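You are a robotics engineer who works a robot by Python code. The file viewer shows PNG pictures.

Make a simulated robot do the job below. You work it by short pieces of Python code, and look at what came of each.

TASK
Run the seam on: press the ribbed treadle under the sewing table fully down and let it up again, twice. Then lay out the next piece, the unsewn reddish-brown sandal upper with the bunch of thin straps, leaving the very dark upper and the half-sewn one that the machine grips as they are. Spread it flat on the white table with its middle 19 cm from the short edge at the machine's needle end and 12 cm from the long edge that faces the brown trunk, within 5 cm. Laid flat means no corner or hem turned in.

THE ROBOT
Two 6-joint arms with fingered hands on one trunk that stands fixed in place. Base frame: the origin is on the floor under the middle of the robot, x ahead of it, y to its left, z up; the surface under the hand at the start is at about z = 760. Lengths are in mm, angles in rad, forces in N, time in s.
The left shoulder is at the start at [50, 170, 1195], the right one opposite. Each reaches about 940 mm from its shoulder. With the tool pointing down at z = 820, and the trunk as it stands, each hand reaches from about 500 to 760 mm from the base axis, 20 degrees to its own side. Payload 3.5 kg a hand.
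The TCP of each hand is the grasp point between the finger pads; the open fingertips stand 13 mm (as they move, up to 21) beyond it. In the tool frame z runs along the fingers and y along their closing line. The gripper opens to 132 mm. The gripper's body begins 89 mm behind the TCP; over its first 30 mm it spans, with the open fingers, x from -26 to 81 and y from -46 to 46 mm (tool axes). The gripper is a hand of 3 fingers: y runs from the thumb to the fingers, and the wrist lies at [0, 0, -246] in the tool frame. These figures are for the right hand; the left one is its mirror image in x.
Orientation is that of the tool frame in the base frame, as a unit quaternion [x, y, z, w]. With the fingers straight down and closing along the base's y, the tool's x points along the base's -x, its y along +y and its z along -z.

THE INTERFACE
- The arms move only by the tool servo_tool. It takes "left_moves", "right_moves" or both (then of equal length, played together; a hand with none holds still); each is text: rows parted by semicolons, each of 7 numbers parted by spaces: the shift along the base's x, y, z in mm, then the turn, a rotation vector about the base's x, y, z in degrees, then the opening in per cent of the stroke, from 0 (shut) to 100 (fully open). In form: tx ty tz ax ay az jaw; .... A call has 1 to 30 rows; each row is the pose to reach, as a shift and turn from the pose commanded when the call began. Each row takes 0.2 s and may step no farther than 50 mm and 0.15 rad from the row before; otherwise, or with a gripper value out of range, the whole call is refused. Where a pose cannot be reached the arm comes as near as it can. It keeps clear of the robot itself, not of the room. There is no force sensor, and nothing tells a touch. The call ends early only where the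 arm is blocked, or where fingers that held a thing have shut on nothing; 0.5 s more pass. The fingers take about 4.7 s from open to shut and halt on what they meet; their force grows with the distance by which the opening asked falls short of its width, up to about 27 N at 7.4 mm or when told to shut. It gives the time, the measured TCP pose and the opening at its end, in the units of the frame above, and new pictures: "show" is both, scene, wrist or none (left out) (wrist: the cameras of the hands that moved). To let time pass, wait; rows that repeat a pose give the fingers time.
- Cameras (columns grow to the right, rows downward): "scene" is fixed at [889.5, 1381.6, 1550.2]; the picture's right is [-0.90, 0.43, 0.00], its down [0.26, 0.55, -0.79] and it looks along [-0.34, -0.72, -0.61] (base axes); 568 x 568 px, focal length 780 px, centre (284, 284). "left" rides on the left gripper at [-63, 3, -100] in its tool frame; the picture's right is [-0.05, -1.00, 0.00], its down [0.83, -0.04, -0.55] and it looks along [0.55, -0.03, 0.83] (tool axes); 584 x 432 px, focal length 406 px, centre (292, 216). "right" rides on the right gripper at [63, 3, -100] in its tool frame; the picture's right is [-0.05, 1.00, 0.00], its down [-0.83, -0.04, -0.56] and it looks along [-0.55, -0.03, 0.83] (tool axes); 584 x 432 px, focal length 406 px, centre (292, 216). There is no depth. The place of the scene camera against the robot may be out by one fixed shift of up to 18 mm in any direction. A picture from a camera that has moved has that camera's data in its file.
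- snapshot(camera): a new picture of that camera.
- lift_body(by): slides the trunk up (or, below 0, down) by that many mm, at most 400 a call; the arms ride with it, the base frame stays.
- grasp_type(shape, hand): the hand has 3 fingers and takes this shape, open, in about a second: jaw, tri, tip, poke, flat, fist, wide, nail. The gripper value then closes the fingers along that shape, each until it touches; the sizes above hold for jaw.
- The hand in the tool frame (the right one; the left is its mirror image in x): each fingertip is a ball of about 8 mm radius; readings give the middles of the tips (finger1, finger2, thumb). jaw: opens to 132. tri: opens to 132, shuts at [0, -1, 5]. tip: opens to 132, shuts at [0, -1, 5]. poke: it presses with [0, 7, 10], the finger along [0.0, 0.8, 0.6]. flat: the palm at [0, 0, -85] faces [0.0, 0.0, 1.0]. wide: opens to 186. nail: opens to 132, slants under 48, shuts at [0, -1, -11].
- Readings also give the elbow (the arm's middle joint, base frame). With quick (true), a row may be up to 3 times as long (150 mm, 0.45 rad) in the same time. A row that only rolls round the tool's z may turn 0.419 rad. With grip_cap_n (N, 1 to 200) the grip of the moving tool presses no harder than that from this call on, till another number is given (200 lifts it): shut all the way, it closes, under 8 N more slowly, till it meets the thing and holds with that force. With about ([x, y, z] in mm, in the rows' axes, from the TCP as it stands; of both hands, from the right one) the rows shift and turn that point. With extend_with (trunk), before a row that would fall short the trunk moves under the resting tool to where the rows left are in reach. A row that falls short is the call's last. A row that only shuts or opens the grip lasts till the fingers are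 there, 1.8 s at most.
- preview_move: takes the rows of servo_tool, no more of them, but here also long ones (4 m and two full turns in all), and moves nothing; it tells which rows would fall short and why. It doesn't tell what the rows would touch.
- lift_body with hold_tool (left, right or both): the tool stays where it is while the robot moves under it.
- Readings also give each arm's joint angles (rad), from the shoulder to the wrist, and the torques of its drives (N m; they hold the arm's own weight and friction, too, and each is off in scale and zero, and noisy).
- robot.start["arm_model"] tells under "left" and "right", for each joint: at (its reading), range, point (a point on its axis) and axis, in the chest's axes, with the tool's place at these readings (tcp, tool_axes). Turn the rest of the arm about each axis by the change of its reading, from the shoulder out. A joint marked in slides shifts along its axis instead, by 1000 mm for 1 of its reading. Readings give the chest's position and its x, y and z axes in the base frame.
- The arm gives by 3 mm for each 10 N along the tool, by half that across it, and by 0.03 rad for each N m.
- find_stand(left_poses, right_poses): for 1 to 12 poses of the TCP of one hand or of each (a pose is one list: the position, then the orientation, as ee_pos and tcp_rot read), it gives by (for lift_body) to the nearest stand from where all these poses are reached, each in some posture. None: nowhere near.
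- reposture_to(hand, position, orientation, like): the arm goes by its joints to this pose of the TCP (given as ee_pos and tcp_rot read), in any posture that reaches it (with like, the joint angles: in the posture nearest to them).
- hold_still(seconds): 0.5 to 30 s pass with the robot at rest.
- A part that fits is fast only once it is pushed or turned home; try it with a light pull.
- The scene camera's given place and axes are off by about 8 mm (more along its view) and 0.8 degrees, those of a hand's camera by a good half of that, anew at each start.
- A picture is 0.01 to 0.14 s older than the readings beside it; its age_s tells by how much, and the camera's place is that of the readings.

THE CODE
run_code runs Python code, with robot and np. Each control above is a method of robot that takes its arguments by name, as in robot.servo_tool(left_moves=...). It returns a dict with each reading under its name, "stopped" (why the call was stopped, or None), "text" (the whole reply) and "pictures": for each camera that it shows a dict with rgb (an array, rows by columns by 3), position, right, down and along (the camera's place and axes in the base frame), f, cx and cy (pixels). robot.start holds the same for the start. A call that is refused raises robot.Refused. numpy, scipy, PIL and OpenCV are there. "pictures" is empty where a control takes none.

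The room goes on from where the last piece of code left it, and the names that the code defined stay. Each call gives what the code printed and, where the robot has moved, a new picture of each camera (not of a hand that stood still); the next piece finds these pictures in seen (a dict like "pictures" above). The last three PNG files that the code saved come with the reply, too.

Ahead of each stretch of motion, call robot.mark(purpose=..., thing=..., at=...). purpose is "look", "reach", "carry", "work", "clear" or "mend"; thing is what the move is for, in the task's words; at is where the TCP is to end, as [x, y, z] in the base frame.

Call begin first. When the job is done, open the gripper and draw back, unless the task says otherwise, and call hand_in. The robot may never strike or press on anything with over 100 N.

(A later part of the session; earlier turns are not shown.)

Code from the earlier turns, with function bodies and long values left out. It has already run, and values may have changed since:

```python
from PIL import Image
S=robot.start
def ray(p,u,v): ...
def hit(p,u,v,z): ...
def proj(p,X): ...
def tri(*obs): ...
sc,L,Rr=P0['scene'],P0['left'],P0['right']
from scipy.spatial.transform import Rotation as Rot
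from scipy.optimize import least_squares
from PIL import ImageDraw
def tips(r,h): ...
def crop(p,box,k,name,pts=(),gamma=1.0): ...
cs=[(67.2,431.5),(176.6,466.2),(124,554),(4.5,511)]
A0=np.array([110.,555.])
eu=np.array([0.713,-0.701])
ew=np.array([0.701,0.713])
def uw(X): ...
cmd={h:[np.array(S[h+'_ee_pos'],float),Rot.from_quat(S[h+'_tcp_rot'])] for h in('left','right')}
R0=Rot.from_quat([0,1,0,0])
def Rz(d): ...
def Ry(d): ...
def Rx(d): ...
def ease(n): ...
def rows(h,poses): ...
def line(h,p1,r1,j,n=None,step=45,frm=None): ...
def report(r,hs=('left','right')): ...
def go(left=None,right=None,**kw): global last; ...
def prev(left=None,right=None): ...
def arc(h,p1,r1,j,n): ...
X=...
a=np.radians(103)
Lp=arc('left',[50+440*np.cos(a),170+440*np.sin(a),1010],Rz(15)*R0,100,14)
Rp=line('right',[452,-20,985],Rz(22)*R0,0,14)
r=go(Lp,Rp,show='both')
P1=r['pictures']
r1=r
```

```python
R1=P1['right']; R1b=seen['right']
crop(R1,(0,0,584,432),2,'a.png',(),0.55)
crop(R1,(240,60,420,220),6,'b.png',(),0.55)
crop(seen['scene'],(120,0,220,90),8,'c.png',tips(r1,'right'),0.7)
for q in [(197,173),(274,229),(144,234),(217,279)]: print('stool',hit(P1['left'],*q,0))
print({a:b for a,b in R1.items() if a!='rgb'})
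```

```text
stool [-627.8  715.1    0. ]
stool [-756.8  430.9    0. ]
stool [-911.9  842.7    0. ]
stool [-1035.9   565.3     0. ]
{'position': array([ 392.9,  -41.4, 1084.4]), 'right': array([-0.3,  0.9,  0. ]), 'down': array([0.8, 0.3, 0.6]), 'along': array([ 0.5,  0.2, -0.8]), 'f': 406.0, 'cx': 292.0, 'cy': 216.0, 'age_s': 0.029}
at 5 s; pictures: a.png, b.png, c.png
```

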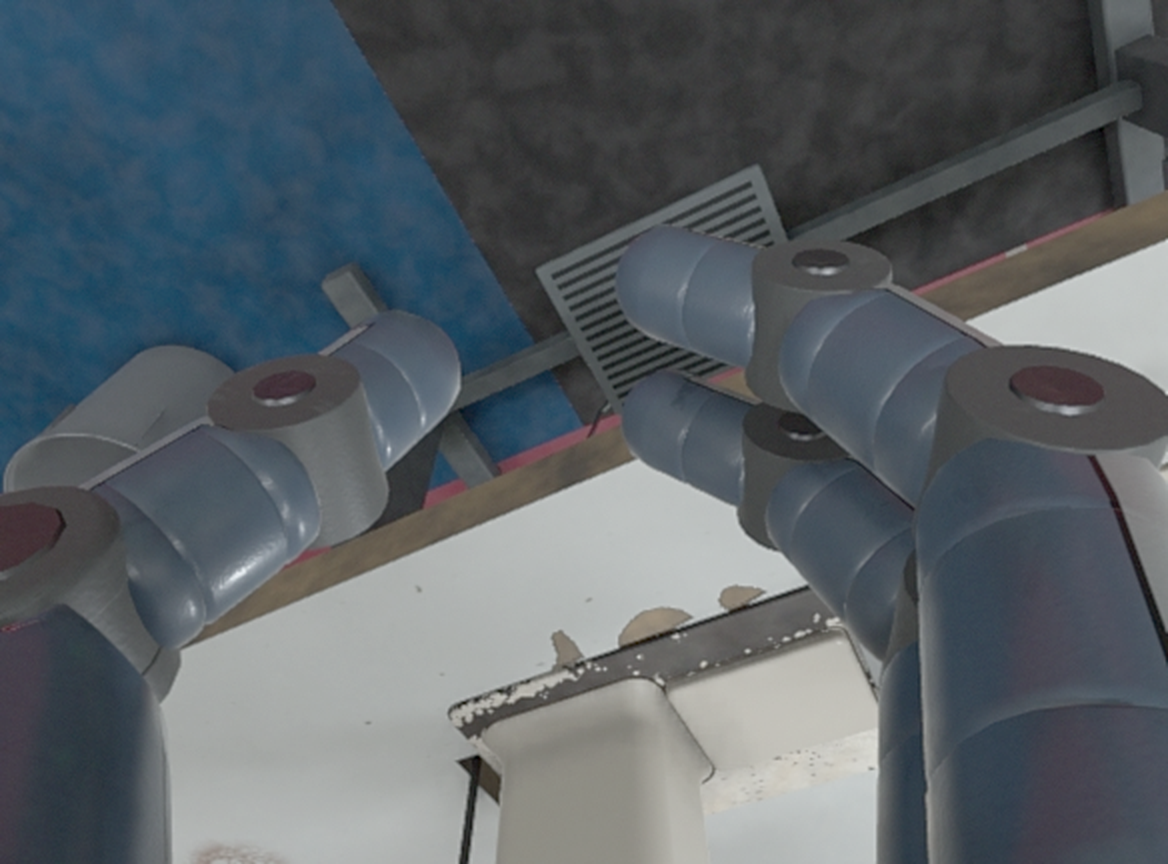

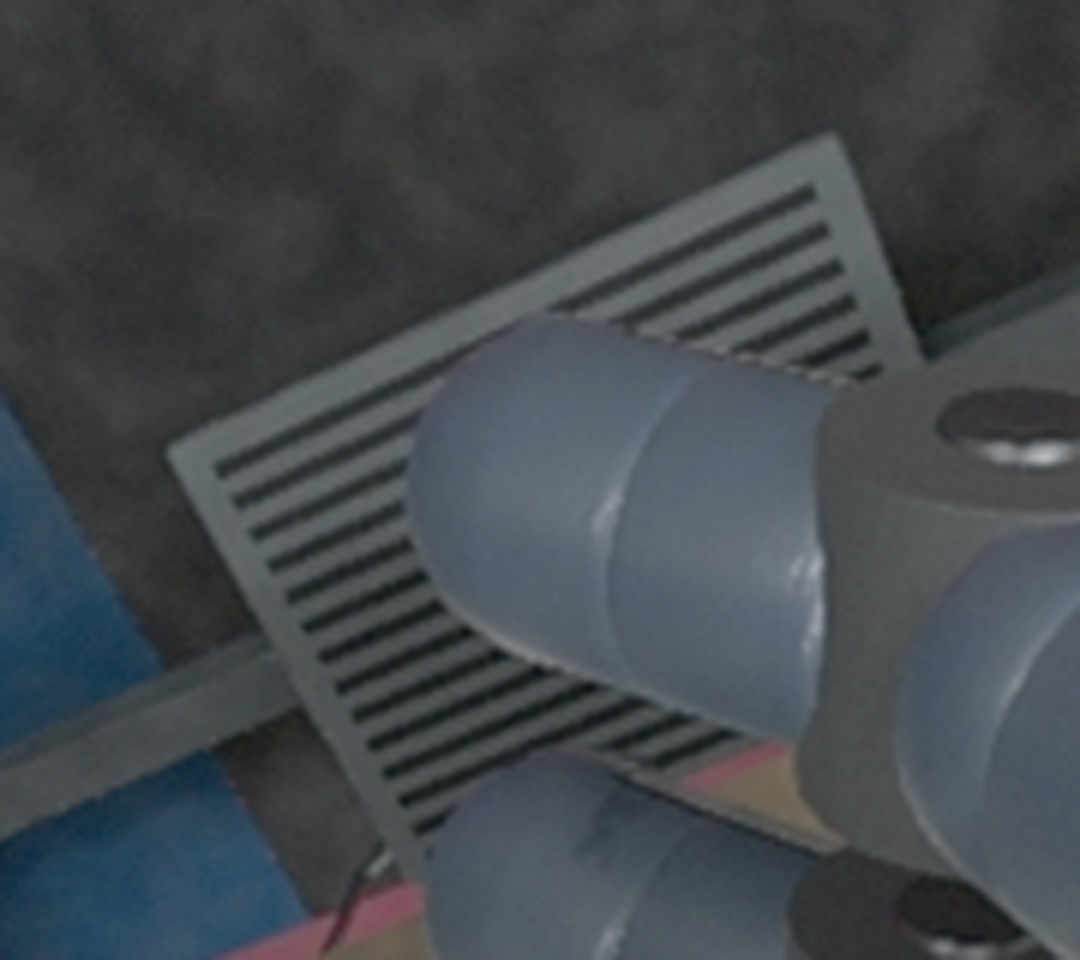

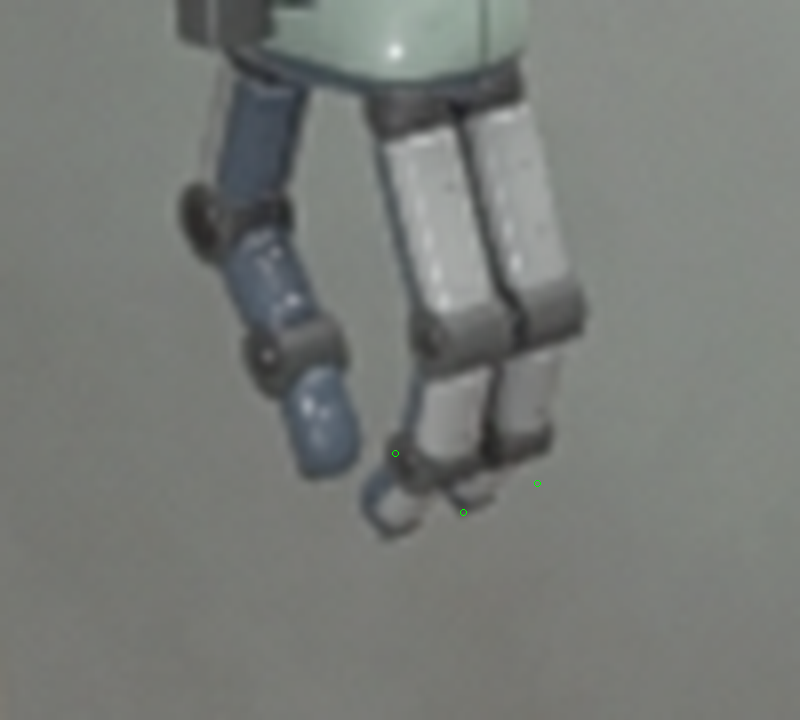

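```python
def adj(p,x):
    M=np.array([p['right'],p['down'],p['along']]).T
    M2=M@Rot.from_rotvec(np.radians(x[3:6])).as_matrix()
    q=dict(p);q['position']=np.array(p['position'])+M@x[:3];q['right'],q['down'],q['along']=M2.T;return q
tl=tips(S,'left');tr=tips(r1,'right')
known=[('scene',sc,tl[0],(374.5,195.3)),('scene',sc,tl[1],(390.5,193)),('scene',sc,tl[2],(329.7,145.2)),
       ('scene',sc,(tr[0]+tr[1])/4+tr[2]/2,(120+(393+470)/32+327/16,(505+480)/32+447/16))]
tracks={'A':[('scene',sc,481,272),('left',L,280,275)],
 'strap':[('scene',sc,330.5,244),('left',L,474.5,119.5)],
 'logo':[('scene',sc,341.5,286),('left',L,340,61)],
 'c1':[('scene',sc,362.8,292.7),('left',L,285,80)],
 'c2':[('scene',sc,349.8,312.7),('left',L,239,17)],
 'spot1':[('scene',sc,385.5,343.3),('left',L,176.3,52.7)],
 'tNR':[('scene',sc,66.8,431.8),('right',R1,267.6,135)],
 'tNL':[('scene',sc,176.6,466.2),('right',R1,379.2,81.8)],
 'rib1R':[('scene',sc,67.5,437.5),('right',R1,276,138.5)],
 'rib1L':[('scene',sc,168,468.7),('right',R1,375.7,91.5)],
 'sp2':[('right',Rr,187.5,106.5),('right',R1,209.5,294.5)],
 'sp3':[('right',Rr,296,73),('right',R1,294,300)],
 'sp4':[('right',Rr,207,228.7),('right',R1,184,361)],
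}
del tracks['spot1']
onz=['A','sp2','sp3','sp4']
def bundle():
    global X,C,ZT
    names=list(tracks);X0=[tri(*[(p,u,v) for c,p,u,v in tracks[n]])[0] for n in names]
    ci={'scene':0,'left':6,'right':12}
    def f(x):
        res=[x[0:3]/12,x[3:6]/0.6,x[6:9]/3,x[9:12]/0.35,x[12:15]/3,x[15:18]/0.35,[(x[18]-760)/4]]
        for c,p,Xk,q in known: res.append((proj(adj(p,x[ci[c]:ci[c]+6]),Xk)-q)/(1.0 if c=='scene' else 4))
        for i,n in enumerate(names):
            Xi=x[19+3*i:22+3*i]
            for c,p,u,v in tracks[n]: res.append((proj(adj(p,x[ci[c]:ci[c]+6]),Xi)-[u,v])/0.8)
            if n in onz: res.append([(Xi[2]-x[18])/0.5])
        return np.concatenate(res)
    s=least_squares(f,np.concatenate([np.zeros(18),[760]]+X0),loss='soft_l1')
    C={c:s.x[i:i+6] for c,i in ci.items()};ZT=s.x[18];X={n:s.x[19+3*i:22+3*i] for i,n in enumerate(names)}
    print(C,'ZT',ZT,'max res',np.abs(s.fun).max())
    for n in names: print(n,X[n],uw(X[n]),[np.round(proj(adj(p,C[c]),X[n])-[u,v],1).tolist() for c,p,u,v in tracks[n]])
bundle()
```

```text
{'scene': array([ 9.3,  0. ,  9.2,  0.2,  0.5, -0.9]), 'left': array([-1.8,  1.6,  0.6, -0.2, -0.2,  0. ]), 'right': array([-0.1,  0.7,  3.3, -0.1, -0.1, -0. ])} ZT 760.3188687851637 max res 1.5539701942731208
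A [106.2 558.5 760.3] [-5.1 -0.2] [[-0.1, -0.1], [-0.1, 0.0]]
strap [307.9 389.2 767. ] [257.3  20.5] [[-0.3, 0.0], [-0.1, 0.1]]
logo [355.  517.  777.8] [201.3 144.6] [[0.2, -0.0], [0.0, -0.1]]
c1 [341.4 560.6 791. ] [161.1 166.2] [[0.2, -0.0], [0.0, -0.1]]
c2 [385.2 596.  791.3] [167.4 222.1] [[-0.2, 0.0], [-0.0, 0.1]]
tNR [787.3  33.  137.2] [848.8 102.7] [[-0.4, -0.1], [0.3, -0.3]]
tNL [582.2 237.  135.3] [559.6 104.3] [[0.5, 0.0], [-0.3, 0.3]]
rib1R [789.2  54.8 140.2] [834.9 119.5] [[-0.0, -0.0], [0.0, -0.0]]
rib1L [603.7 238.3 138.8] [574.  120.3] [[0.2, 0.0], [-0.1, 0.1]]
sp2 [728.1 -21.3 760.3] [844.7  22.4] [[0.0, -0.0], [-0.0, 0.0]]
sp3 [705.9  69.3 760.3] [765.3  71.4] [[-0.0, 0.1], [0.0, -0.1]]
sp4 [852.2 -26.2 760.3] [936.6 105.9] [[-0.1, 0.1], [0.1, -0.1]]
at 5 s; pictures: none, as the robot has not moved
```

```python
def lift(by,**kw):
    global last
    z0=last['chest position'][2]
    r=robot.lift_body(by=by,**kw); last=r
    for h in('left','right'):
        if kw.get('hold_tool') not in (h,'both'): cmd[h][0]=cmd[h][0]+[0,0,r['chest position'][2]-z0]
    report(r); return r
robot.mark(purpose='reach',thing='ribbed treadle under the sewing table',at=[452,-20,585])
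r=lift(-400)
R2=robot.snapshot(camera='right')['pictures']['right']
crop(R2,(0,0,584,432),2,'a.png',(),0.55)
```

```text
t 10.3 stopped None chest [-0.7, -0.2, 798.5]
left [-49.1, 596.3, 608.2] err [-0.1 -2.4 -4.1] rot err [ 0.  -0.1 -0.2] w 131.9 
   q [1.798, 1.7, 0.0, 0.021, 0.002, -1.698, 0.035] tau [0.94, 7.5, -0.77, 3.27, 0.09, -0.03, -0.01] 
   tips [[-11.7, 74.1, 4.6], [11.8, 74.7, 5.7], [-0.3, -74.3, 3.8]]
right [452.9, -20.6, 583.8] err [ 0.9 -0.6 -3.5] rot err [ 0.2 -0.1  0. ] w 0.0 
   q [-0.353, 1.644, 0.0, 0.01, 0.003, -1.642, -1.602] tau [-0.43, 9.33, 0.13, 2.0, 0.03, -0.04, 0.07] 
   tips [[12.2, 3.0, 4.7], [-11.6, 1.1, 3.9], [0.4, -5.8, 2.2]]
at 10 s; pictures: scene, right, left, a.png
```

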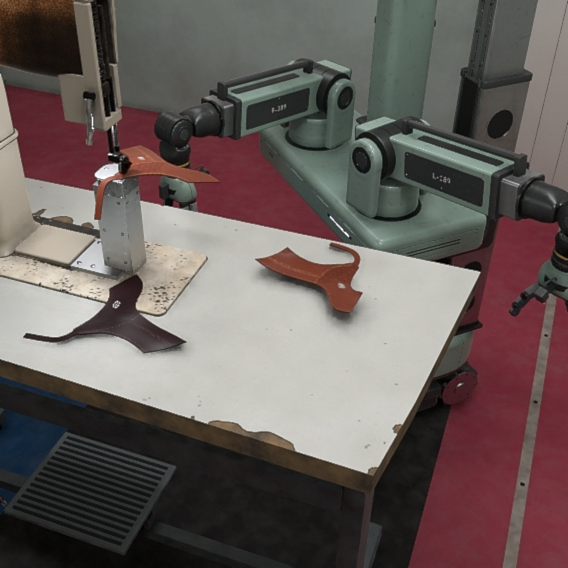

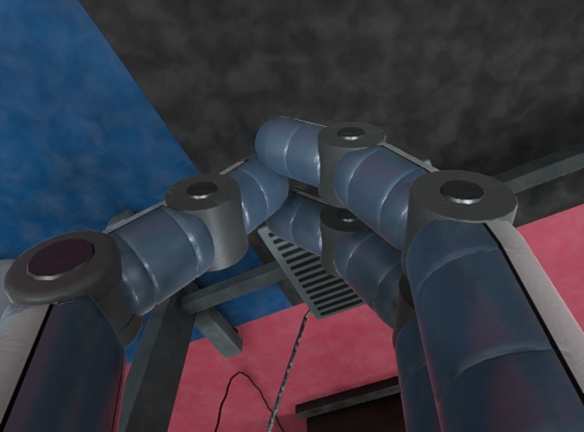

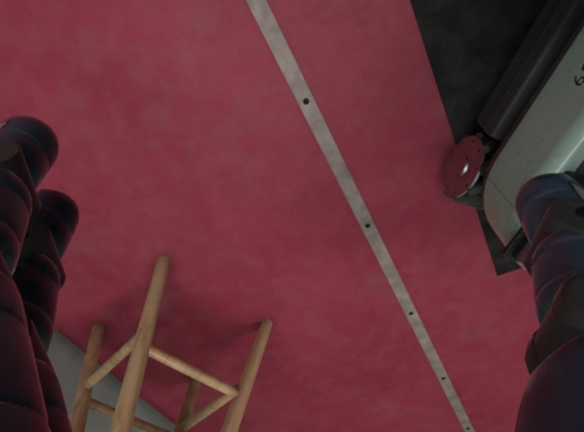

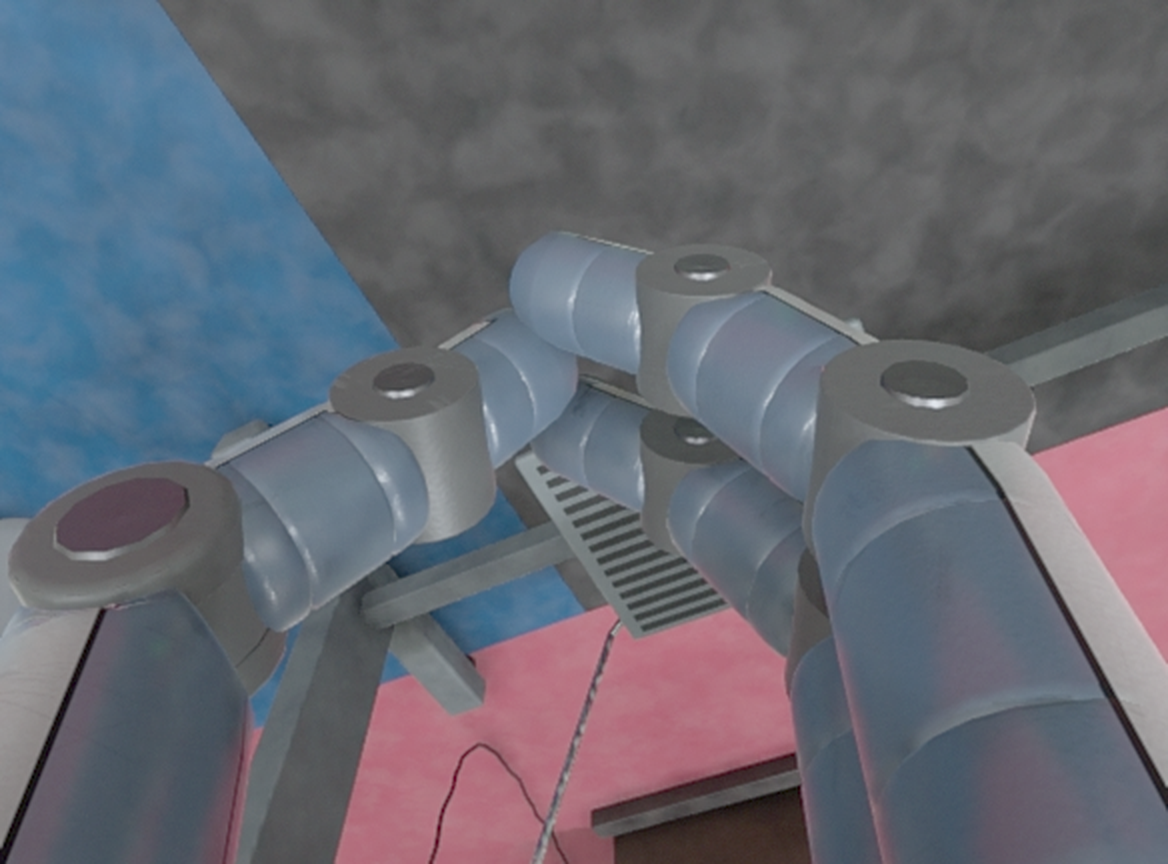

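```python
tracks['tNR'].append(('right',R2,257,228.7))
tracks['tFR']=[('scene',sc,4.3,511),('right',R2,317.5,319.3)]
tracks['tNL'].append(('right',R2,429.5,159.3))
bundle()
scA=adj(sc,C['scene']);R1A=adj(R1,C['right']);R2A=adj(R2,C['right'])
print('FL',uw(hit(scA,124,553.5,137)))
for z in (40,60,80,100,120):
    print(z,'bar scene',uw(hit(scA,200,535,z)),uw(hit(scA,200,548,z)),'R1',uw(hit(R1A,240,188.5,z)),uw(hit(R1A,240,200,z)),'R2',uw(hit(R2A,225,284,z)),uw(hit(R2A,230,298,z)),'bearing',uw(hit(scA,145,523,z)))
for z in (0,40,80):
    print(z,[uw(hit(R1A,*q,z)) for q in [(557,25),(570,65),(565,47),(552,0),(565,102)]], 'scene foot',uw(hit(scA,382,527,z)))
for z in (300,400,500,600): print(z,'leg scene',uw(hit(scA,336,568,z)),uw(hit(scA,357,568,z)),uw(hit(scA,364,568,z)),'beam',uw(hit(scA,180,464,z)))
crop(R1,(484,0,584,120),8,'a.png',(),0.5)
crop(seen['scene'],(0,340,400,568),3,'b.png',(),0.5)
```

```text
{'scene': array([ 8.3,  1.3,  8.8,  0.2,  0.6, -1.1]), 'left': array([-1.6,  2.1,  0.6, -0.2, -0.2,  0. ]), 'right': array([-0.3,  1.5,  2.6, -0.1,  0. ,  0.1])} ZT 760.3308005299862 max res 1.769043976155624
A [105.  558.  760.3] [-5.7 -1.4] [[-0.1, -0.0], [-0.1, 0.1]]
strap [306.8 388.3 766.3] [257.2  19.1] [[-0.3, 0.0], [-0.1, 0.1]]
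logo [354.1 516.5 777.3] [201.  143.6] [[0.1, -0.0], [0.0, -0.1]]
c1 [340.5 560.2 790.6] [160.7 165.3] [[0.2, -0.0], [0.0, -0.1]]
c2 [384.3 595.8 790.8] [167.  221.4] [[-0.2, 0.0], [-0.0, 0.1]]
tNR [785.7  33.9 136.1] [847.1 102.1] [[-0.5, -0.1], [0.1, -0.7], [0.1, 0.1]]
tNL [580.6 239.5 137. ] [556.7 104.9] [[0.6, -0.0], [0.1, 0.4], [-0.3, -0.0]]
rib1R [787.7  56.5 140.1] [832.7 119.6] [[-0.1, -0.0], [0.1, -0.1]]
rib1L [602.3 240.1 139.6] [571.8 120.5] [[0.1, 0.0], [-0.0, 0.1]]
sp2 [728.2 -21.  760.3] [844.5  22.7] [[-0.0, 0.0], [0.0, 0.0]]
sp3 [706.1  69.8 760.4] [765.1  71.9] [[-0.0, 0.1], [0.1, -0.2]]
sp4 [852.4 -25.9 760.3] [936.5 106.2] [[-0.1, 0.1], [0.1, -0.0]]
tFR [955.3 205.7 138.5] [847.6 343.5] [[0.2, 0.1], [-0.2, 0.1]]
FL [560.5 346.1]
40 bar scene [465.4 192.4] [451.8 222.7] R1 [1024.3  248.4] [1044.7  282.9] R2 [1019.9  256.5] [1032.2  297.3] bearing [594.8 206.5]
60 bar scene [458.9 204.8] [445.4 234.7] R1 [1016.6  239.3] [1036.6  273.1] R2 [1007.5  241.5] [1019.5  281. ] bearing [586.4 218.7]
80 bar scene [452.3 217.2] [439.  246.7] R1 [1008.8  230.2] [1028.5  263.4] R2 [995.1 226.5] [1006.7  264.7] bearing [578.1 231. ]
100 bar scene [445.7 229.7] [432.6 258.7] R1 [1001.1  221.2] [1020.3  253.7] R2 [982.7 211.5] [993.9 248.5] bearing [569.8 243.2]
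120 bar scene [439.1 242.1] [426.2 270.8] R1 [993.4 212.1] [1012.2  243.9] R2 [970.3 196.5] [981.1 232.2] bearing [561.5 255.5]
0 [array([111.2, 216.4]), array([ 92.4, 331.4]), array([ 99.2, 279.1]), array([115.3, 153.6]), array([114.6, 428.4])] scene foot [91.2  1.8]
40 [array([130. , 200.1]), array([111.9, 310.8]), array([118.4, 260.5]), array([134. , 139.7]), array([133.3, 404.3])] scene foot [88.1 30.9]
80 [array([148.8, 183.8]), array([131.5, 290.3]), array([137.7, 241.9]), array([152.7, 125.7]), array([152. , 380.2])] scene foot [85.  60.1]
300 leg scene [124.6 332.7] [ 89.4 319.8] [ 77.6 315.5] beam [486.  216.3]
400 leg scene [112.2 396.6] [ 79.8 384.7] [ 69.  380.7] beam [444.5 289.5]
500 leg scene [ 99.9 460.5] [ 70.3 449.6] [ 60.4 446. ] beam [403.1 362.8]
600 leg scene [ 87.5 524.3] [ 60.7 514.5] [ 51.8 511.2] beam [361.6 436. ]
at 10 s; pictures: a.png, b.png
```

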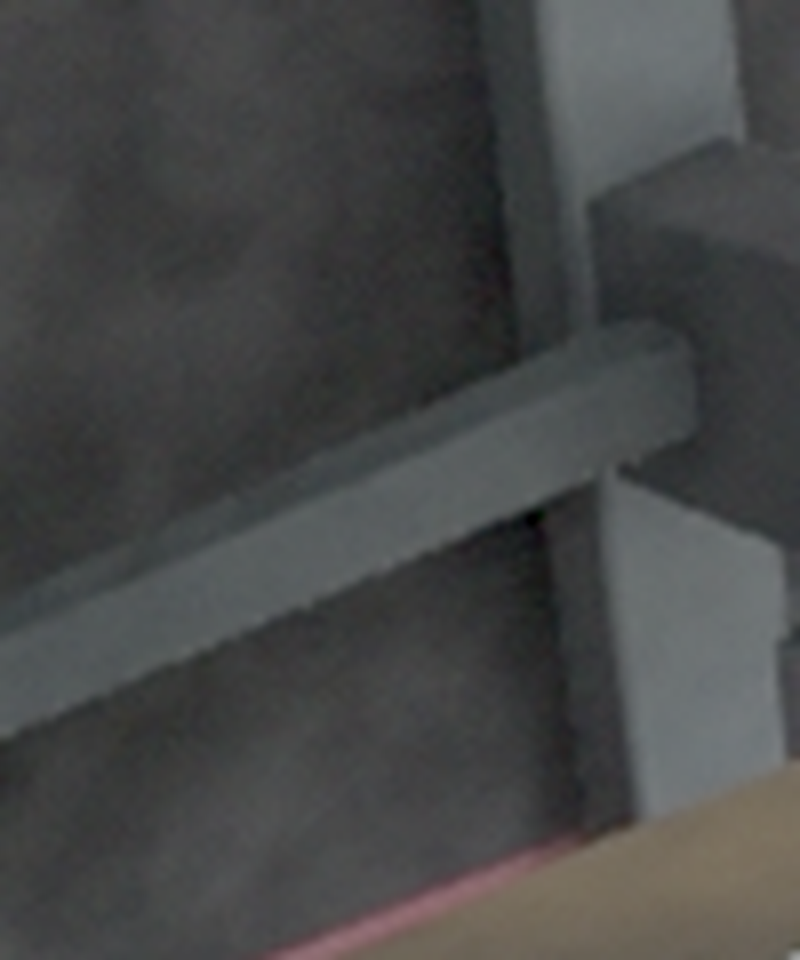

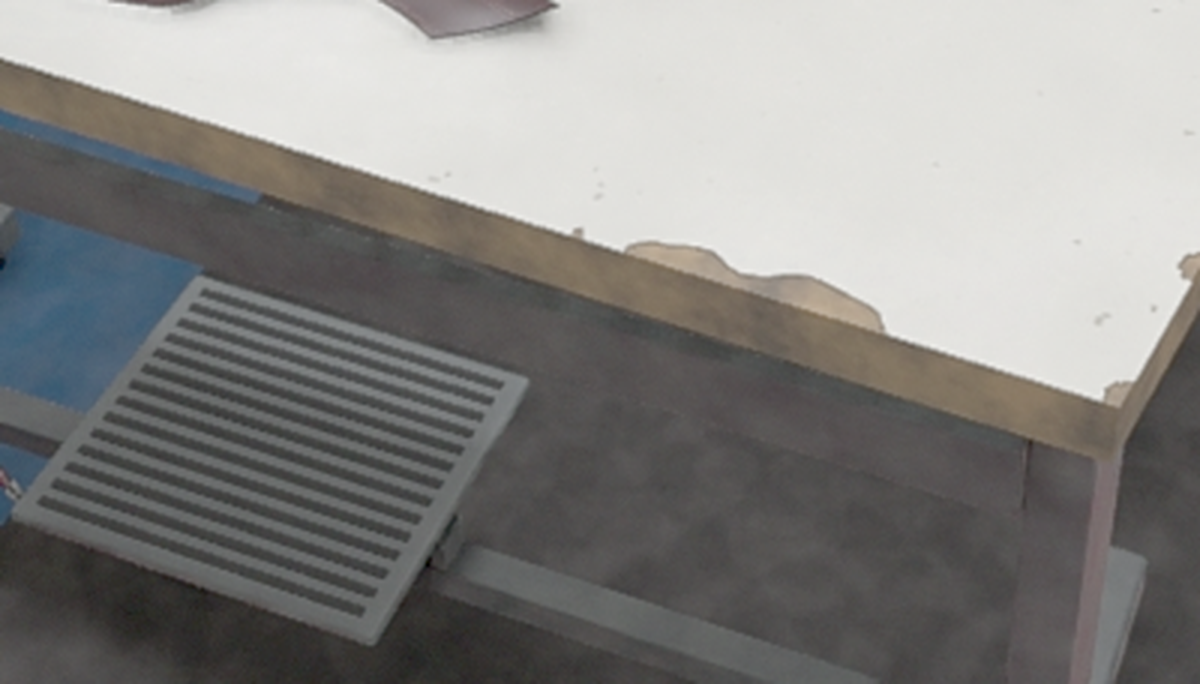

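```python
def XY(u,w,z): return np.array([*(A0+u*eu+w*ew),z])
robot.mark(purpose='reach',thing='ribbed treadle under the sewing table',at=[-49,598,345])
r=lift(-268)
def ss(t,a,b): x=np.clip((t-a)/(b-a),0,1); return x*x*(3-2*x)
def lpose(a,rad,zw,tilt,q7):
    R=Rz(a)*Ry(-tilt)*Rz(q7-90)*R0
    W=np.array([50+rad*np.cos(np.radians(a)),170+rad*np.sin(np.radians(a)),zw])
    return W+R.apply([0,0,246]),R,W
zw0=cmd['left'][0][2]+246
def sweep(t):
    a=103+(14.5-103)*(0.45*min(t/0.9,1)+0.55*ss(t,0,0.9))
    rad=440-16*ss(t,0,0.2)+(500-424)*ss(t,0.6,1)
    zw=zw0+(480-zw0)*ss(t,0,0.45)+(362-480)*ss(t,0.5,1)
    return lpose(a,rad,zw,45*ss(t,0.48,1),2+88*ss(t,0.38,1))
N=28
Lp=[];pp=cmd['left']
for i in range(1,N+1):
    p,R,W=sweep(i/N);Lp.append((p,R,0))
    cam=p+R.apply([-95,0,-105])
    print(i,uw(p),round(p[2]),'W',uw(W),round(W[2]),'cam',uw(cam),'step',round(np.linalg.norm(p-pp[0])),round((R*pp[1].inv()).magnitude(),3));pp=(p,R)
prev(Lp)
```

```text
t 14.2 stopped None chest [-0.5, -0.1, 531.4]
left [-47.6, 596.5, 341.4] err [ 1.4 -2.2 -3.8] rot err [ 0.  -0.1 -0.2] w 131.9 
   q [1.798, 1.698, 0.0, 0.021, 0.002, -1.698, 0.035] tau [1.02, 7.41, -0.56, 3.04, 0.06, -0.03, -0.01] 
   tips [[-11.7, 74.1, 4.6], [11.8, 74.7, 5.7], [-0.3, -74.3, 3.8]]
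right [452.7, -20.8, 316.3] err [ 0.7 -0.8 -3.9] rot err [ 0.2 -0.1  0. ] w 0.0 
   q [-0.353, 1.642, 0.0, 0.01, 0.003, -1.641, -1.602] tau [-0.22, 9.31, 0.11, 2.27, 0.03, -0.04, 0.05] 
   tips [[12.2, 3.0, 4.7], [-11.6, 1.1, 3.9], [0.4, -5.8, 2.2]]
1 [-135.3  -69.5] 343 W [-135.3  -69.5] 589 cam [-84.5  10.8] step 14 0.031
2 [-122.7  -57.5] 338 W [-122.7  -57.5] 584 cam [-68.9  20.7] step 18 0.039
3 [-107.3  -44.5] 329 W [-107.3  -44.5] 575 cam [-49.9  31.2] step 22 0.046
4 [-89.8 -30.2] 319 W [-89.8 -30.2] 565 cam [-28.6  42.4] step 25 0.052
5 [-71.1 -14.5] 307 W [-71.1 -14.5] 553 cam [-5.8 54.6] step 27 0.057
6 [-51.4   3.1] 294 W [-51.4   3.1] 540 cam [18.  67.9] step 29 0.062
7 [-29.6  20.8] 280 W [-29.6  20.8] 526 cam [43.9 80.9] step 31 0.066
8 [-5.5 37.9] 268 W [-5.5 37.9] 514 cam [72.1 92.8] step 32 0.07
9 [20.9 53.9] 256 W [20.9 53.9] 502 cam [102.3 102.9] step 33 0.073
10 [49.3 68.3] 246 W [49.3 68.3] 492 cam [134.1 111.1] step 33 0.075
11 [79.3 80.8] 239 W [79.3 80.8] 485 cam [167.1 117.2] step 33 0.075
12 [110.6  91.1] 235 W [110.6  91.1] 481 cam [200.2 122.8] step 33 0.053
13 [142.8  98.9] 234 W [142.8  98.9] 480 cam [233.2 128.1] step 33 0.027
14 [175.3 105. ] 234 W [175.4 104.2] 480 cam [265.8 133.5] step 33 0.006
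15 [207.6 113.1] 232 W [207.9 106.9] 478 cam [297.8 140.6] step 33 0.026
16 [240.3 123. ] 228 W [239.8 107.2] 473 cam [329.2 149.1] step 34 0.05
17 [273.8 134. ] 222 W [270.8 105.2] 466 cam [360.  158.3] step 36 0.071
18 [308.6 147.4] 215 W [300.8 103.4] 457 cam [390.4 169.5] step 38 0.087
19 [344.9 163.1] 208 W [330.  102.6] 446 cam [420.5 182.3] step 40 0.1
20 [382.6 179.4] 201 W [358.4 102.3] 434 cam [450.  195.4] step 42 0.108
21 [420.9 195.2] 196 W [385.8 102.4] 421 cam [478.5 207.5] step 42 0.113
22 [458.8 209.4] 192 W [411.7 102.5] 408 cam [505.1 217.8] step 41 0.113
23 [494.9 221.5] 189 W [435.7 102.4] 396 cam [529.4 226. ] step 38 0.109
24 [527.8 231. ] 188 W [457.1 102.2] 385 cam [550.6 232. ] step 34 0.1
25 [555.9 238.1] 188 W [475.2 101.9] 376 cam [568.2 236.2] step 29 0.086
26 [567.  249.5] 188 W [481.2 106.5] 369 cam [570.9 245.5] step 16 0.076
27 [572.2 258.1] 188 W [483.6 110.6] 364 cam [570.5 252.6] step 10 0.051
28 [574.  261.1] 188 W [484.5 112. ] 362 cam [570.4 255.1] step 4 0.018
every row is in reach
left fingertips at the last pose, as now bent (base frame): [[696.0, 410.0, 188.0], [680.0, 406.0, 171.0], [725.0, 264.0, 180.0]]
at 14 s; pictures: scene, right, left
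```

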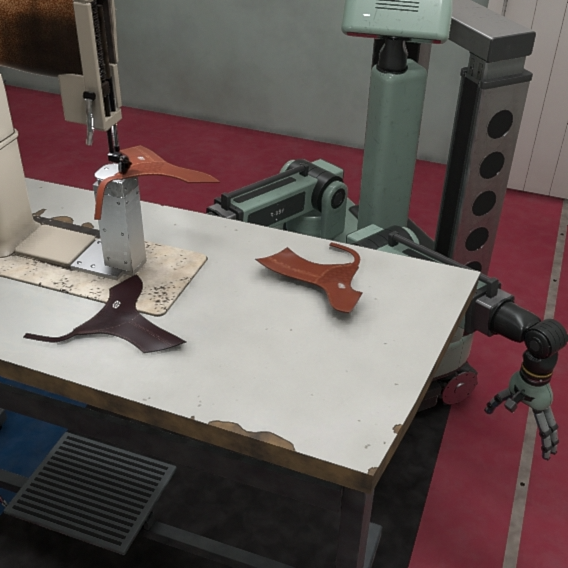

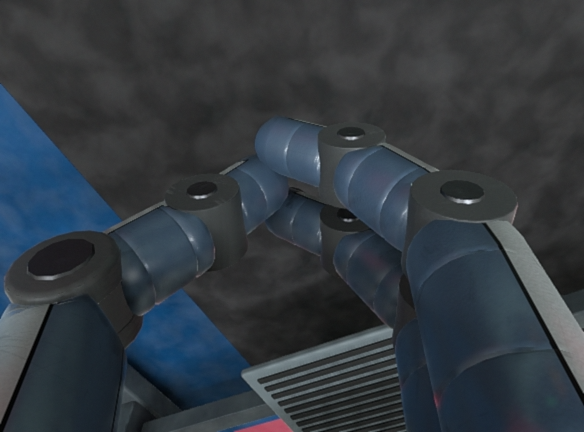

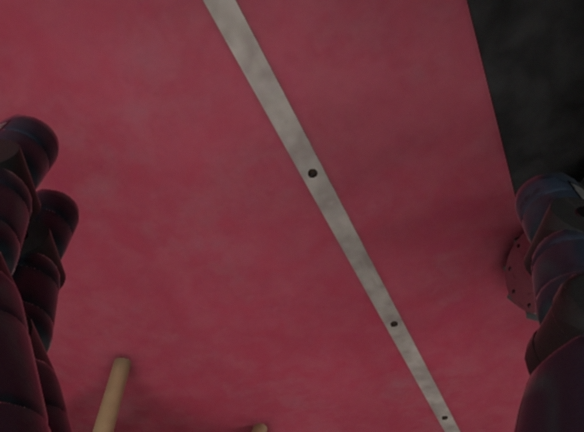

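```python
R3=seen['right'];sc_rest=seen['scene'];park=[cmd['left'][0].copy(),cmd['left'][1]];sweep_path=list(Lp)
robot.mark(purpose='reach',thing='ribbed treadle under the sewing table',at=[float(x) for x in Lp[-1][0]])
r=go(Lp,show='both');r4=r;P4=r['pictures']
crop(adj(P4['scene'],C['scene']),(0,368,300,568),4,'a.png',tips(r,'left'),0.5)
```

```text
t 20.4 stopped None chest [-0.3, -0.2, 531.3]
left [703.4, 334.5, 182.2] err [ 0.9 -4.2 -5.9] rot err [0.1 0.1 0.1] w 21.2 
   q [0.246, 1.234, 0.0, 0.11, -0.016, -0.45, 1.59] tau [0.83, 8.91, -0.81, -11.57, 0.0, 0.57, 0.05] 
   tips [[-12.1, 3.7, 5.0], [12.9, 4.1, 5.2], [0.2, -34.9, 5.0]]
at 20 s; pictures: scene, left, a.png
```

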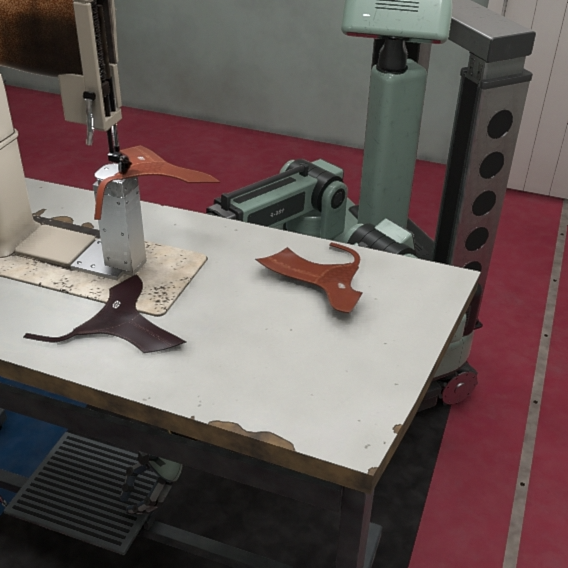

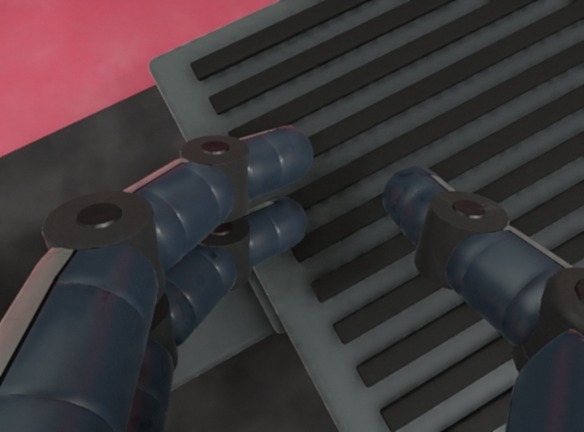

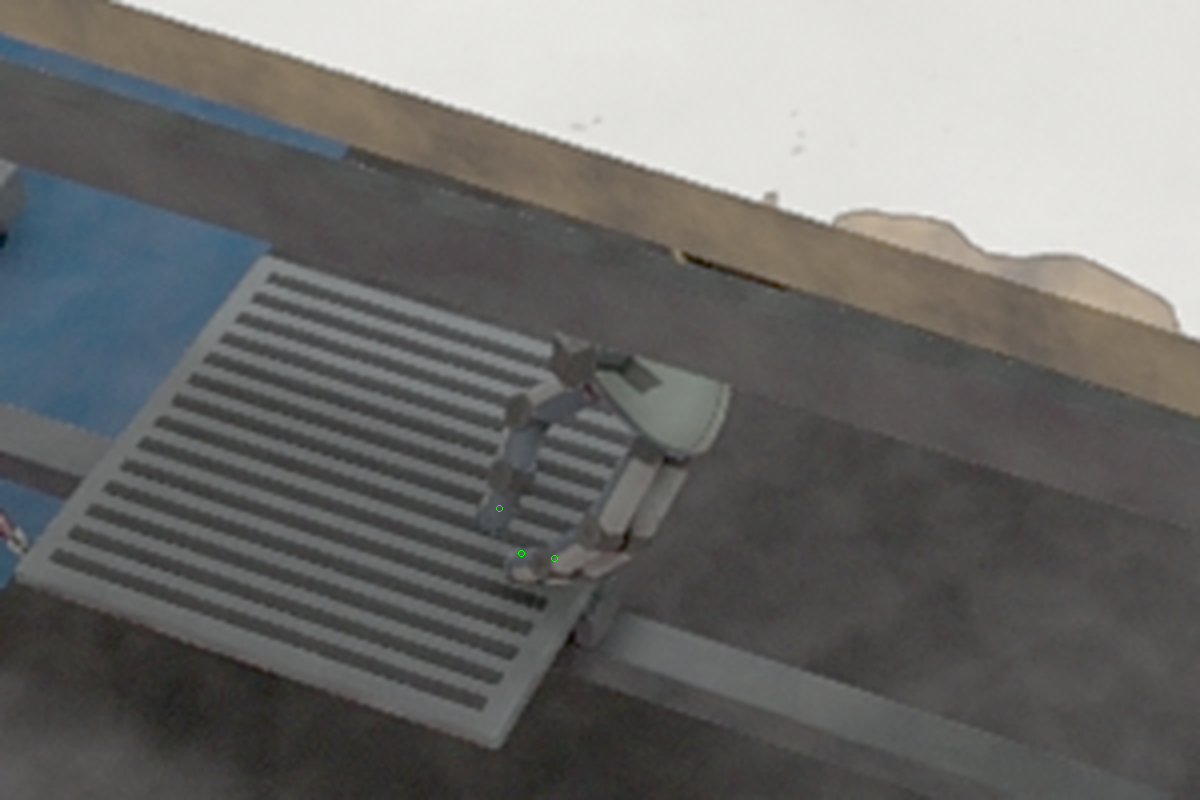

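```python
L4=P4['left']
tracks['tFL']=[('scene',sc,124,553),('left',L4,148.5,61)]
tracks['rib13L']=[('scene',sc,121.5,544),('left',L4,194,69)]
tracks['rib9L']=[('scene',sc,135.8,518.7),('left',L4,268,210)]; del tracks['rib9L']
tracks['tNR'].append(('right',R3,242,375))
t4=tips(r4,'left')
known+= [('scene',sc,t4[2],(123.5,497.5)),('scene',sc,t4[0],(130,509.5))]
bundle()
L4A=adj(L4,C['left'])
for z in (132,137,142):
    print(z,[uw(hit(L4A,*q,z)) for q in [(194,69),(213,104),(315,291),(337,332),(360,375),(384,418)]],uw(hit(L4A,148.5,61,z)))
print('bearing',uw(hit(L4A,278,335,120)))
crop(L4,(0,0,584,432),2,'a.png',(),0.55)
```

```text
{'scene': array([10.8,  4.3, 16.9,  0.5,  0.5, -1.1]), 'left': array([-0.6,  2.4,  1.6, -0.2, -0.1,  0. ]), 'right': array([-0.3,  1.7,  2.1, -0.1,  0.1,  0.2])} ZT 760.9885324506417 max res 2.2933807259946803
A [105.4 555.8 761. ] [-3.8 -2.6] [[0.1, 0.1], [0.1, -0.0]]
strap [306.8 387.3 767.7] [257.9  18.4] [[-0.4, 0.0], [-0.1, 0.2]]
logo [353.6 514.9 778.2] [201.8 142.2] [[0.1, -0.0], [0.0, -0.0]]
c1 [340.  558.5 791.3] [161.6 163.7] [[0.2, -0.0], [0.0, -0.1]]
c2 [383.6 593.9 791.4] [167.8 219.6] [[-0.3, 0.0], [-0.1, 0.1]]
tNR [782.5  35.9 145.7] [843.4 101.3] [[-0.4, -0.5], [0.2, -0.6], [0.8, 1.8], [-0.3, -0.5]]
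tNL [579.  238.7 143.5] [556.1 103.3] [[0.5, 0.1], [-0.4, -0.1], [0.0, 0.3]]
rib1R [784.8  58.  148.1] [829.5 118.7] [[-0.1, -0.0], [0.1, -0.1]]
rib1L [600.7 240.3 147.7] [570.5 119.6] [[-0.0, -0.0], [0.0, -0.0]]
sp2 [728.4 -20.2 761. ] [844.1  23.4] [[-0.0, -0.1], [-0.0, 0.1]]
sp3 [706.3  70.6 761. ] [764.7  72.6] [[0.0, 0.1], [0.0, -0.2]]
sp4 [852.5 -25.1 761. ] [936.1 106.9] [[-0.1, 0.0], [0.1, 0.0]]
tFR [951.  205.  144.1] [844.9 340. ] [[0.2, 0.1], [-0.2, 0.2]]
tFL [748.6 408.  145.2] [558.4 342.8] [[0.3, 0.0], [0.0, -0.0]]
rib13L [748.6 387.9 149.4] [572.4 328.6] [[-0.2, -0.0], [-0.0, 0.0]]
132 [array([574. , 339.5]), array([573.8, 321. ]), array([573.4, 231.1]), array([573.2, 213.3]), array([573. , 195.2]), array([573.1, 177.6])] [558.2 352.1]
137 [array([573.5, 336.4]), array([573.4, 318.4]), array([573. , 231.3]), array([572.8, 214. ]), array([572.6, 196.5]), array([572.7, 179.4])] [558.3 348.5]
142 [array([573.1, 333.2]), array([573. , 315.8]), array([572.6, 231.4]), array([572.4, 214.7]), array([572.2, 197.8]), array([572.3, 181.3])] [558.3 345. ]
bearing [552.1 222.4]
at 20 s; pictures: a.png
```

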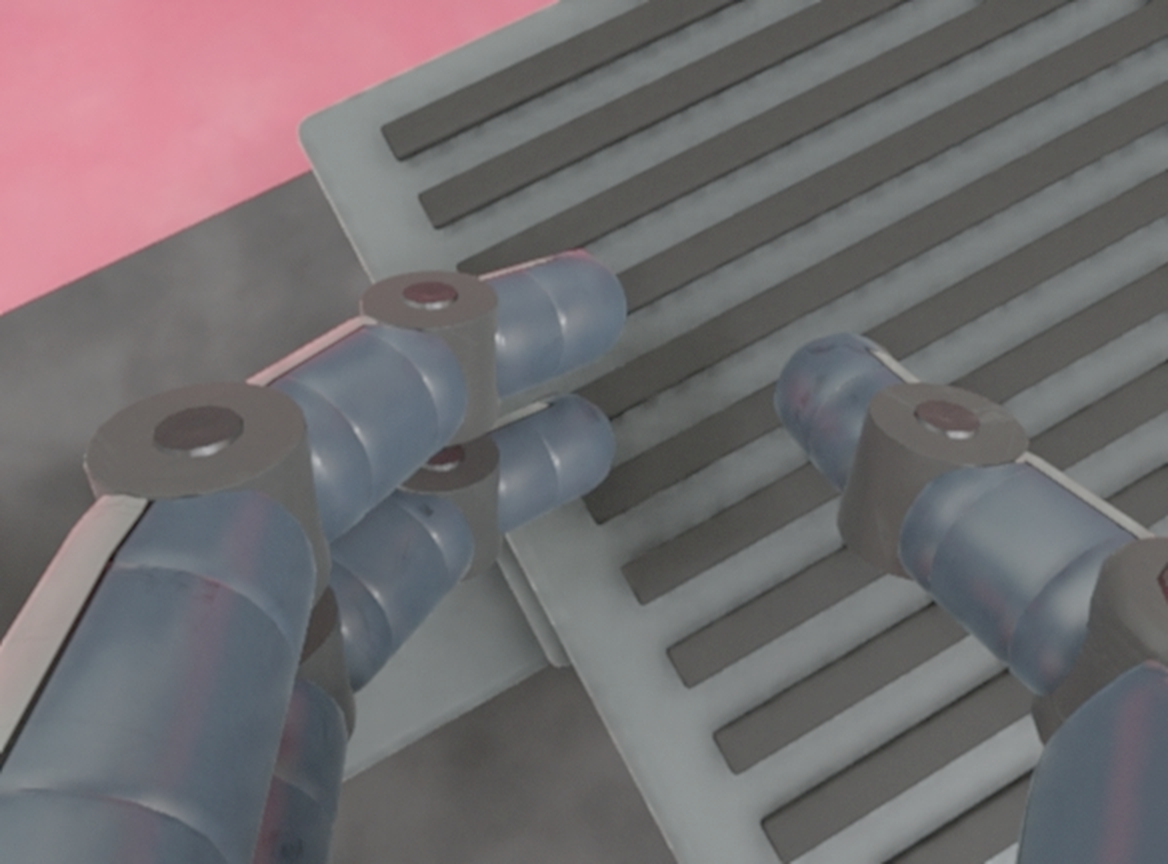

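```python
cmd['left'][0]=cmd['left'][0]+[1,-3,-4.5]
Rpress=cmd['left'][1]
robot.mark(purpose='work',thing='ribbed treadle',at=[float(x) for x in XY(615,326,162)])
path=[XY(582,274,183),XY(595,294,182),XY(608,314,180),XY(614,324,175),XY(615,325,169),XY(615,325.5,165),XY(615,326,162)]
r=go([(p,Rpress,0) for p in path],show='both');r5=r
R5=robot.snapshot(camera='right')['pictures']['right']
def side(name,ps,box,k,g=0.5):
    ims=[]
    for p in ps: crop(p,box,k,name,(),g); ims.append(np.array(Image.open(name)))
    Image.fromarray(np.hstack(ims)).save(name)
side('a.png',[R3,R5],(220,310,400,432),4)
side('b.png',[sc_rest,r['pictures']['scene']],(0,420,190,568),4)
```

```text
t 22.7 stopped None chest [-0.5, -0.3, 531.4]
left [776.5, 356.5, 165.7] err [-0.5  0.2  3.7] rot err [ 0.4 -0.4  0.1] w 0.0 
   q [0.25, 1.248, 0.0, 0.187, -0.016, -0.457, 1.587] tau [-0.47, 4.54, -0.64, -7.63, 0.37, -1.15, 0.04] 
   tips [[-12.3, 2.5, 4.5], [11.8, 2.0, 2.9], [-0.2, -6.2, 2.8]]
at 23 s; pictures: scene, left, a.png, b.png
```

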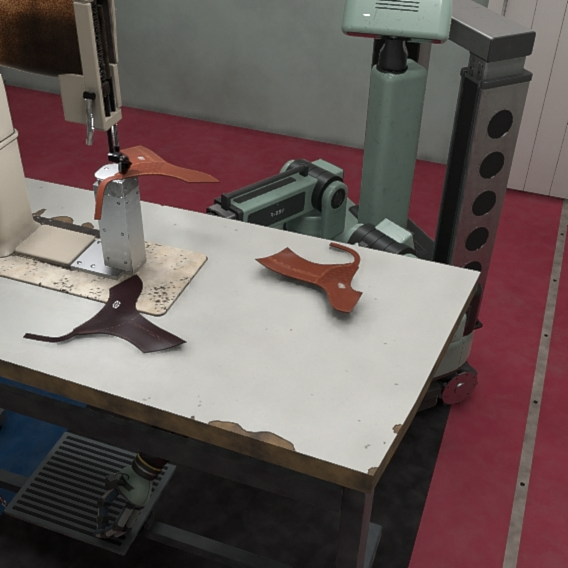

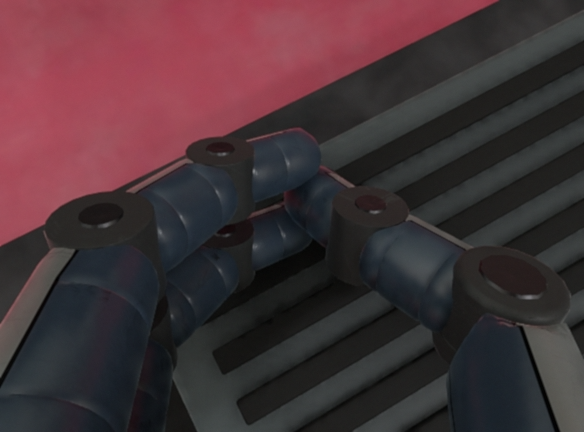

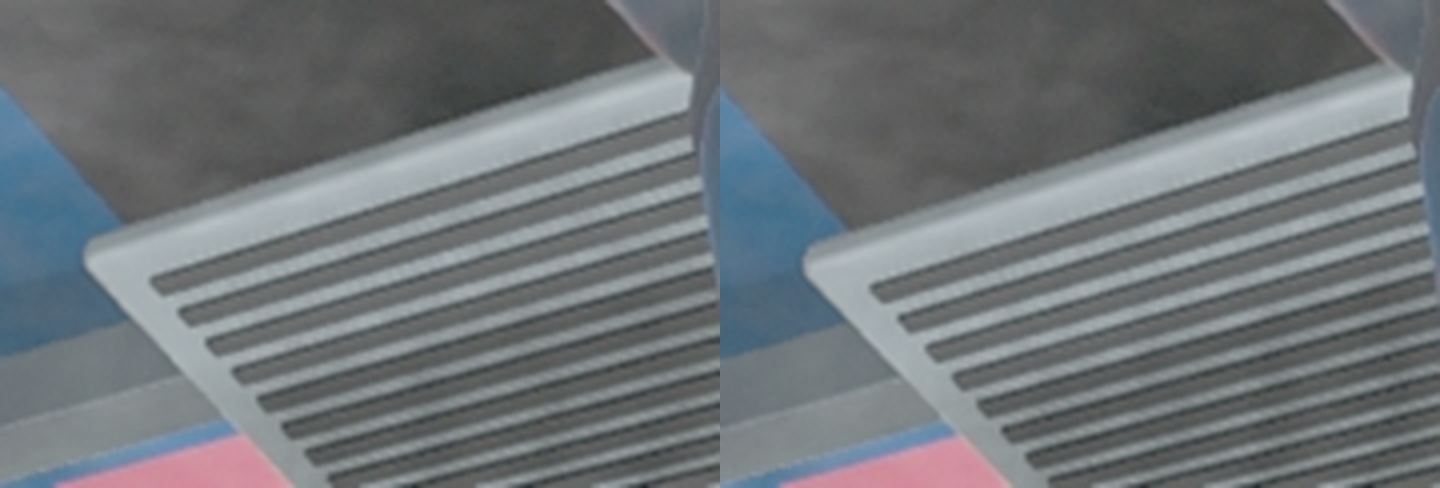

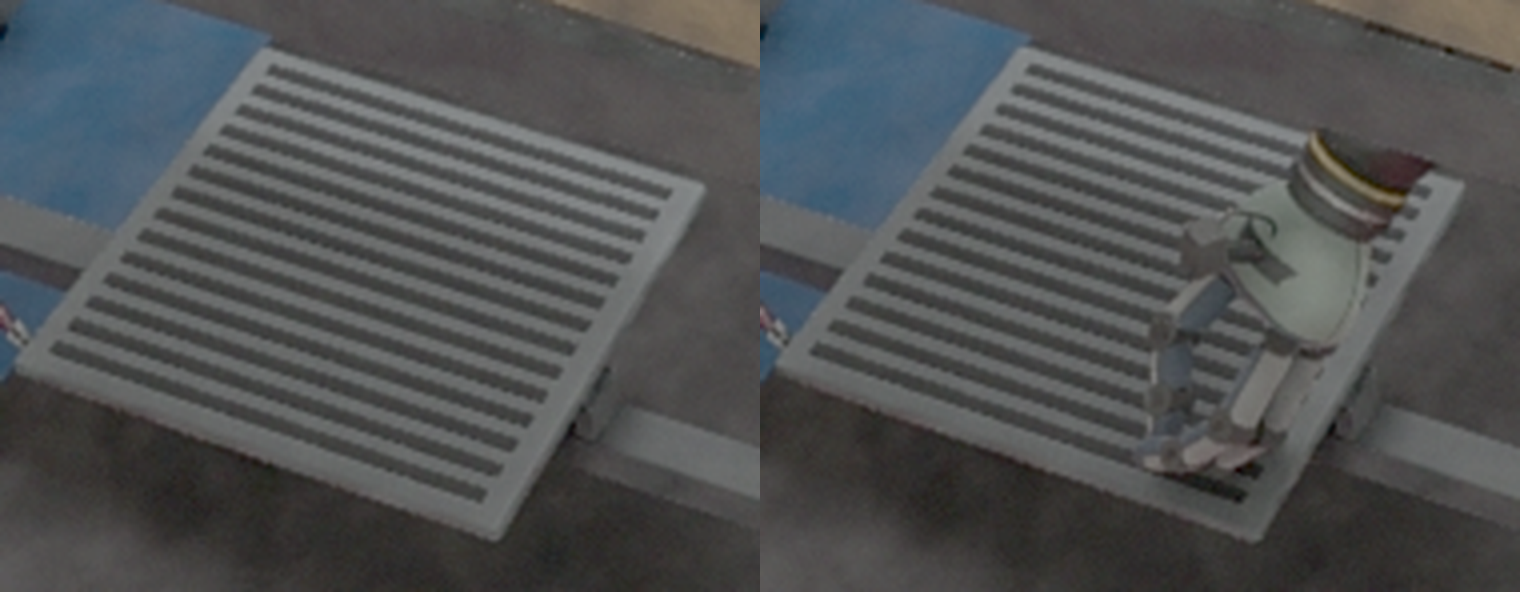

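```python
import cv2
from scipy.ndimage import map_coordinates,gaussian_filter
def projN(p,Xs):
    r=Xs-np.array(p['position']);w=r@np.array(p['along'])
    return p['cx']+p['f']*(r@np.array(p['right']))/w,p['cy']+p['f']*(r@np.array(p['down']))/w
def tpts(th,us,ws,piv=(243,128)):
    U,W=np.meshgrid(us,ws);dw=W.ravel()-piv[0];dz=146-piv[1];c,s=np.cos(np.radians(th)),np.sin(np.radians(th))
    w=piv[0]+dw*c+dz*s;z=piv[1]-dw*s+dz*c
    return np.c_[A0+np.outer(U.ravel(),eu)+np.outer(w,ew),z]
def samp(p,Xs):
    g=gaussian_filter(p['rgb'].astype(float).mean(2),0.6);x,y=projN(p,Xs);return map_coordinates(g,[y-.5,x-.5],order=1,cval=np.nan)
def tangle(p,ref,cam,us,ws):
    a=samp(adj(ref,C[cam]),tpts(0,us,ws));best=[]
    for th in np.arange(-25,25,0.1):
        b=samp(adj(p,C[cam]),tpts(th,us,ws));m=~np.isnan(a+b)
        if m.sum()>200: best.append((np.corrcoef(a[m],b[m])[0,1],th))
    return tuple(np.round(max(best),2))
def state():
    s=robot.snapshot(camera='scene')['pictures']['scene'];rr=robot.snapshot(camera='right')['pictures']['right']
    print('treadle (corr,deg) scene',tangle(s,sc_rest,'scene',np.arange(740,848,2.),np.arange(100,346,2.)),'right',tangle(rr,R3,'right',np.arange(730,846,2.),np.arange(100,200,2.)))
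    return s,rr
state()
r=go([(XY(615,326.5,159.5),Rpress,0),(XY(615,327,157),Rpress,0)])
s6,R6=state()
```

```text
treadle (corr,deg) scene (np.float64(0.99), np.float64(0.5)) right (np.float64(0.96), np.float64(-0.7))
t 23.7 stopped None chest [-0.6, -0.4, 531.4]
left [777.5, 359.4, 161.1] err [-0.2  2.4  4.1] rot err [ 0.2 -0.1  0. ] w 0.0 
   q [0.251, 1.243, 0.0, 0.188, -0.012, -0.452, 1.581] tau [0.06, 4.43, -0.64, -6.79, 0.25, -1.26, 0.04] 
   tips [[-12.0, 1.9, 5.1], [12.7, 1.0, 2.7], [0.3, -6.4, 2.2]]
treadle (corr,deg) scene (np.float64(0.98), np.float64(3.5)) right (np.float64(0.96), np.float64(2.5))
at 24 s; pictures: scene, left
```

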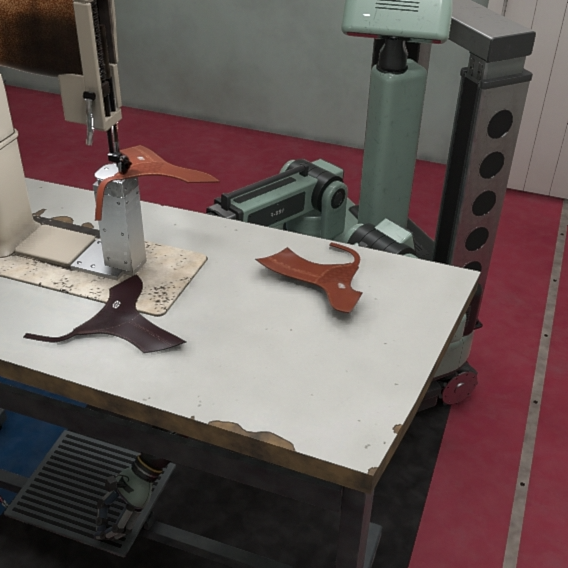

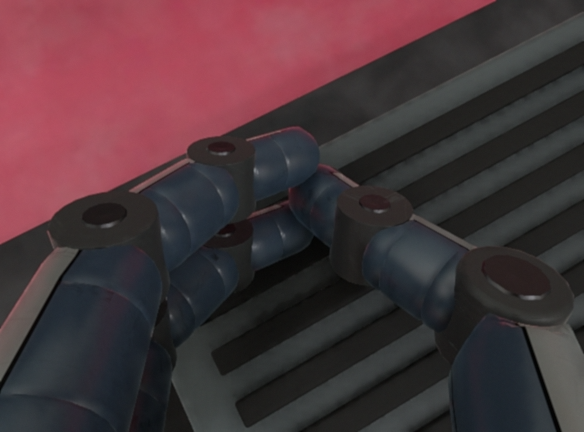

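```python
r=go([(XY(615,327.5,153),Rpress,0),(XY(615,328,150),Rpress,0),(XY(615,328,147),Rpress,0)])
s7,R7=state()
side('a.png',[sc_rest,s6,s7],(70,100,230,230),3,0.8)
```

```text
t 28.9 stopped None chest [-0.7, -0.4, 531.4]
left [778.7, 359.1, 154.0] err [0.3 1.4 7. ] rot err [ 0.3 -0.   0.2] w 0.0 
   q [0.251, 1.23, 0.0, 0.194, -0.01, -0.442, 1.58] tau [-0.31, 3.47, -0.63, -0.56, 0.5, -1.12, -0.02] 
   tips [[-12.0, 1.9, 5.1], [12.7, 1.0, 2.7], [0.3, -6.4, 2.2]]
treadle (corr,deg) scene (np.float64(0.92), np.float64(8.4)) right (np.float64(0.93), np.float64(7.6))
at 29 s; pictures: scene, left, a.png
```

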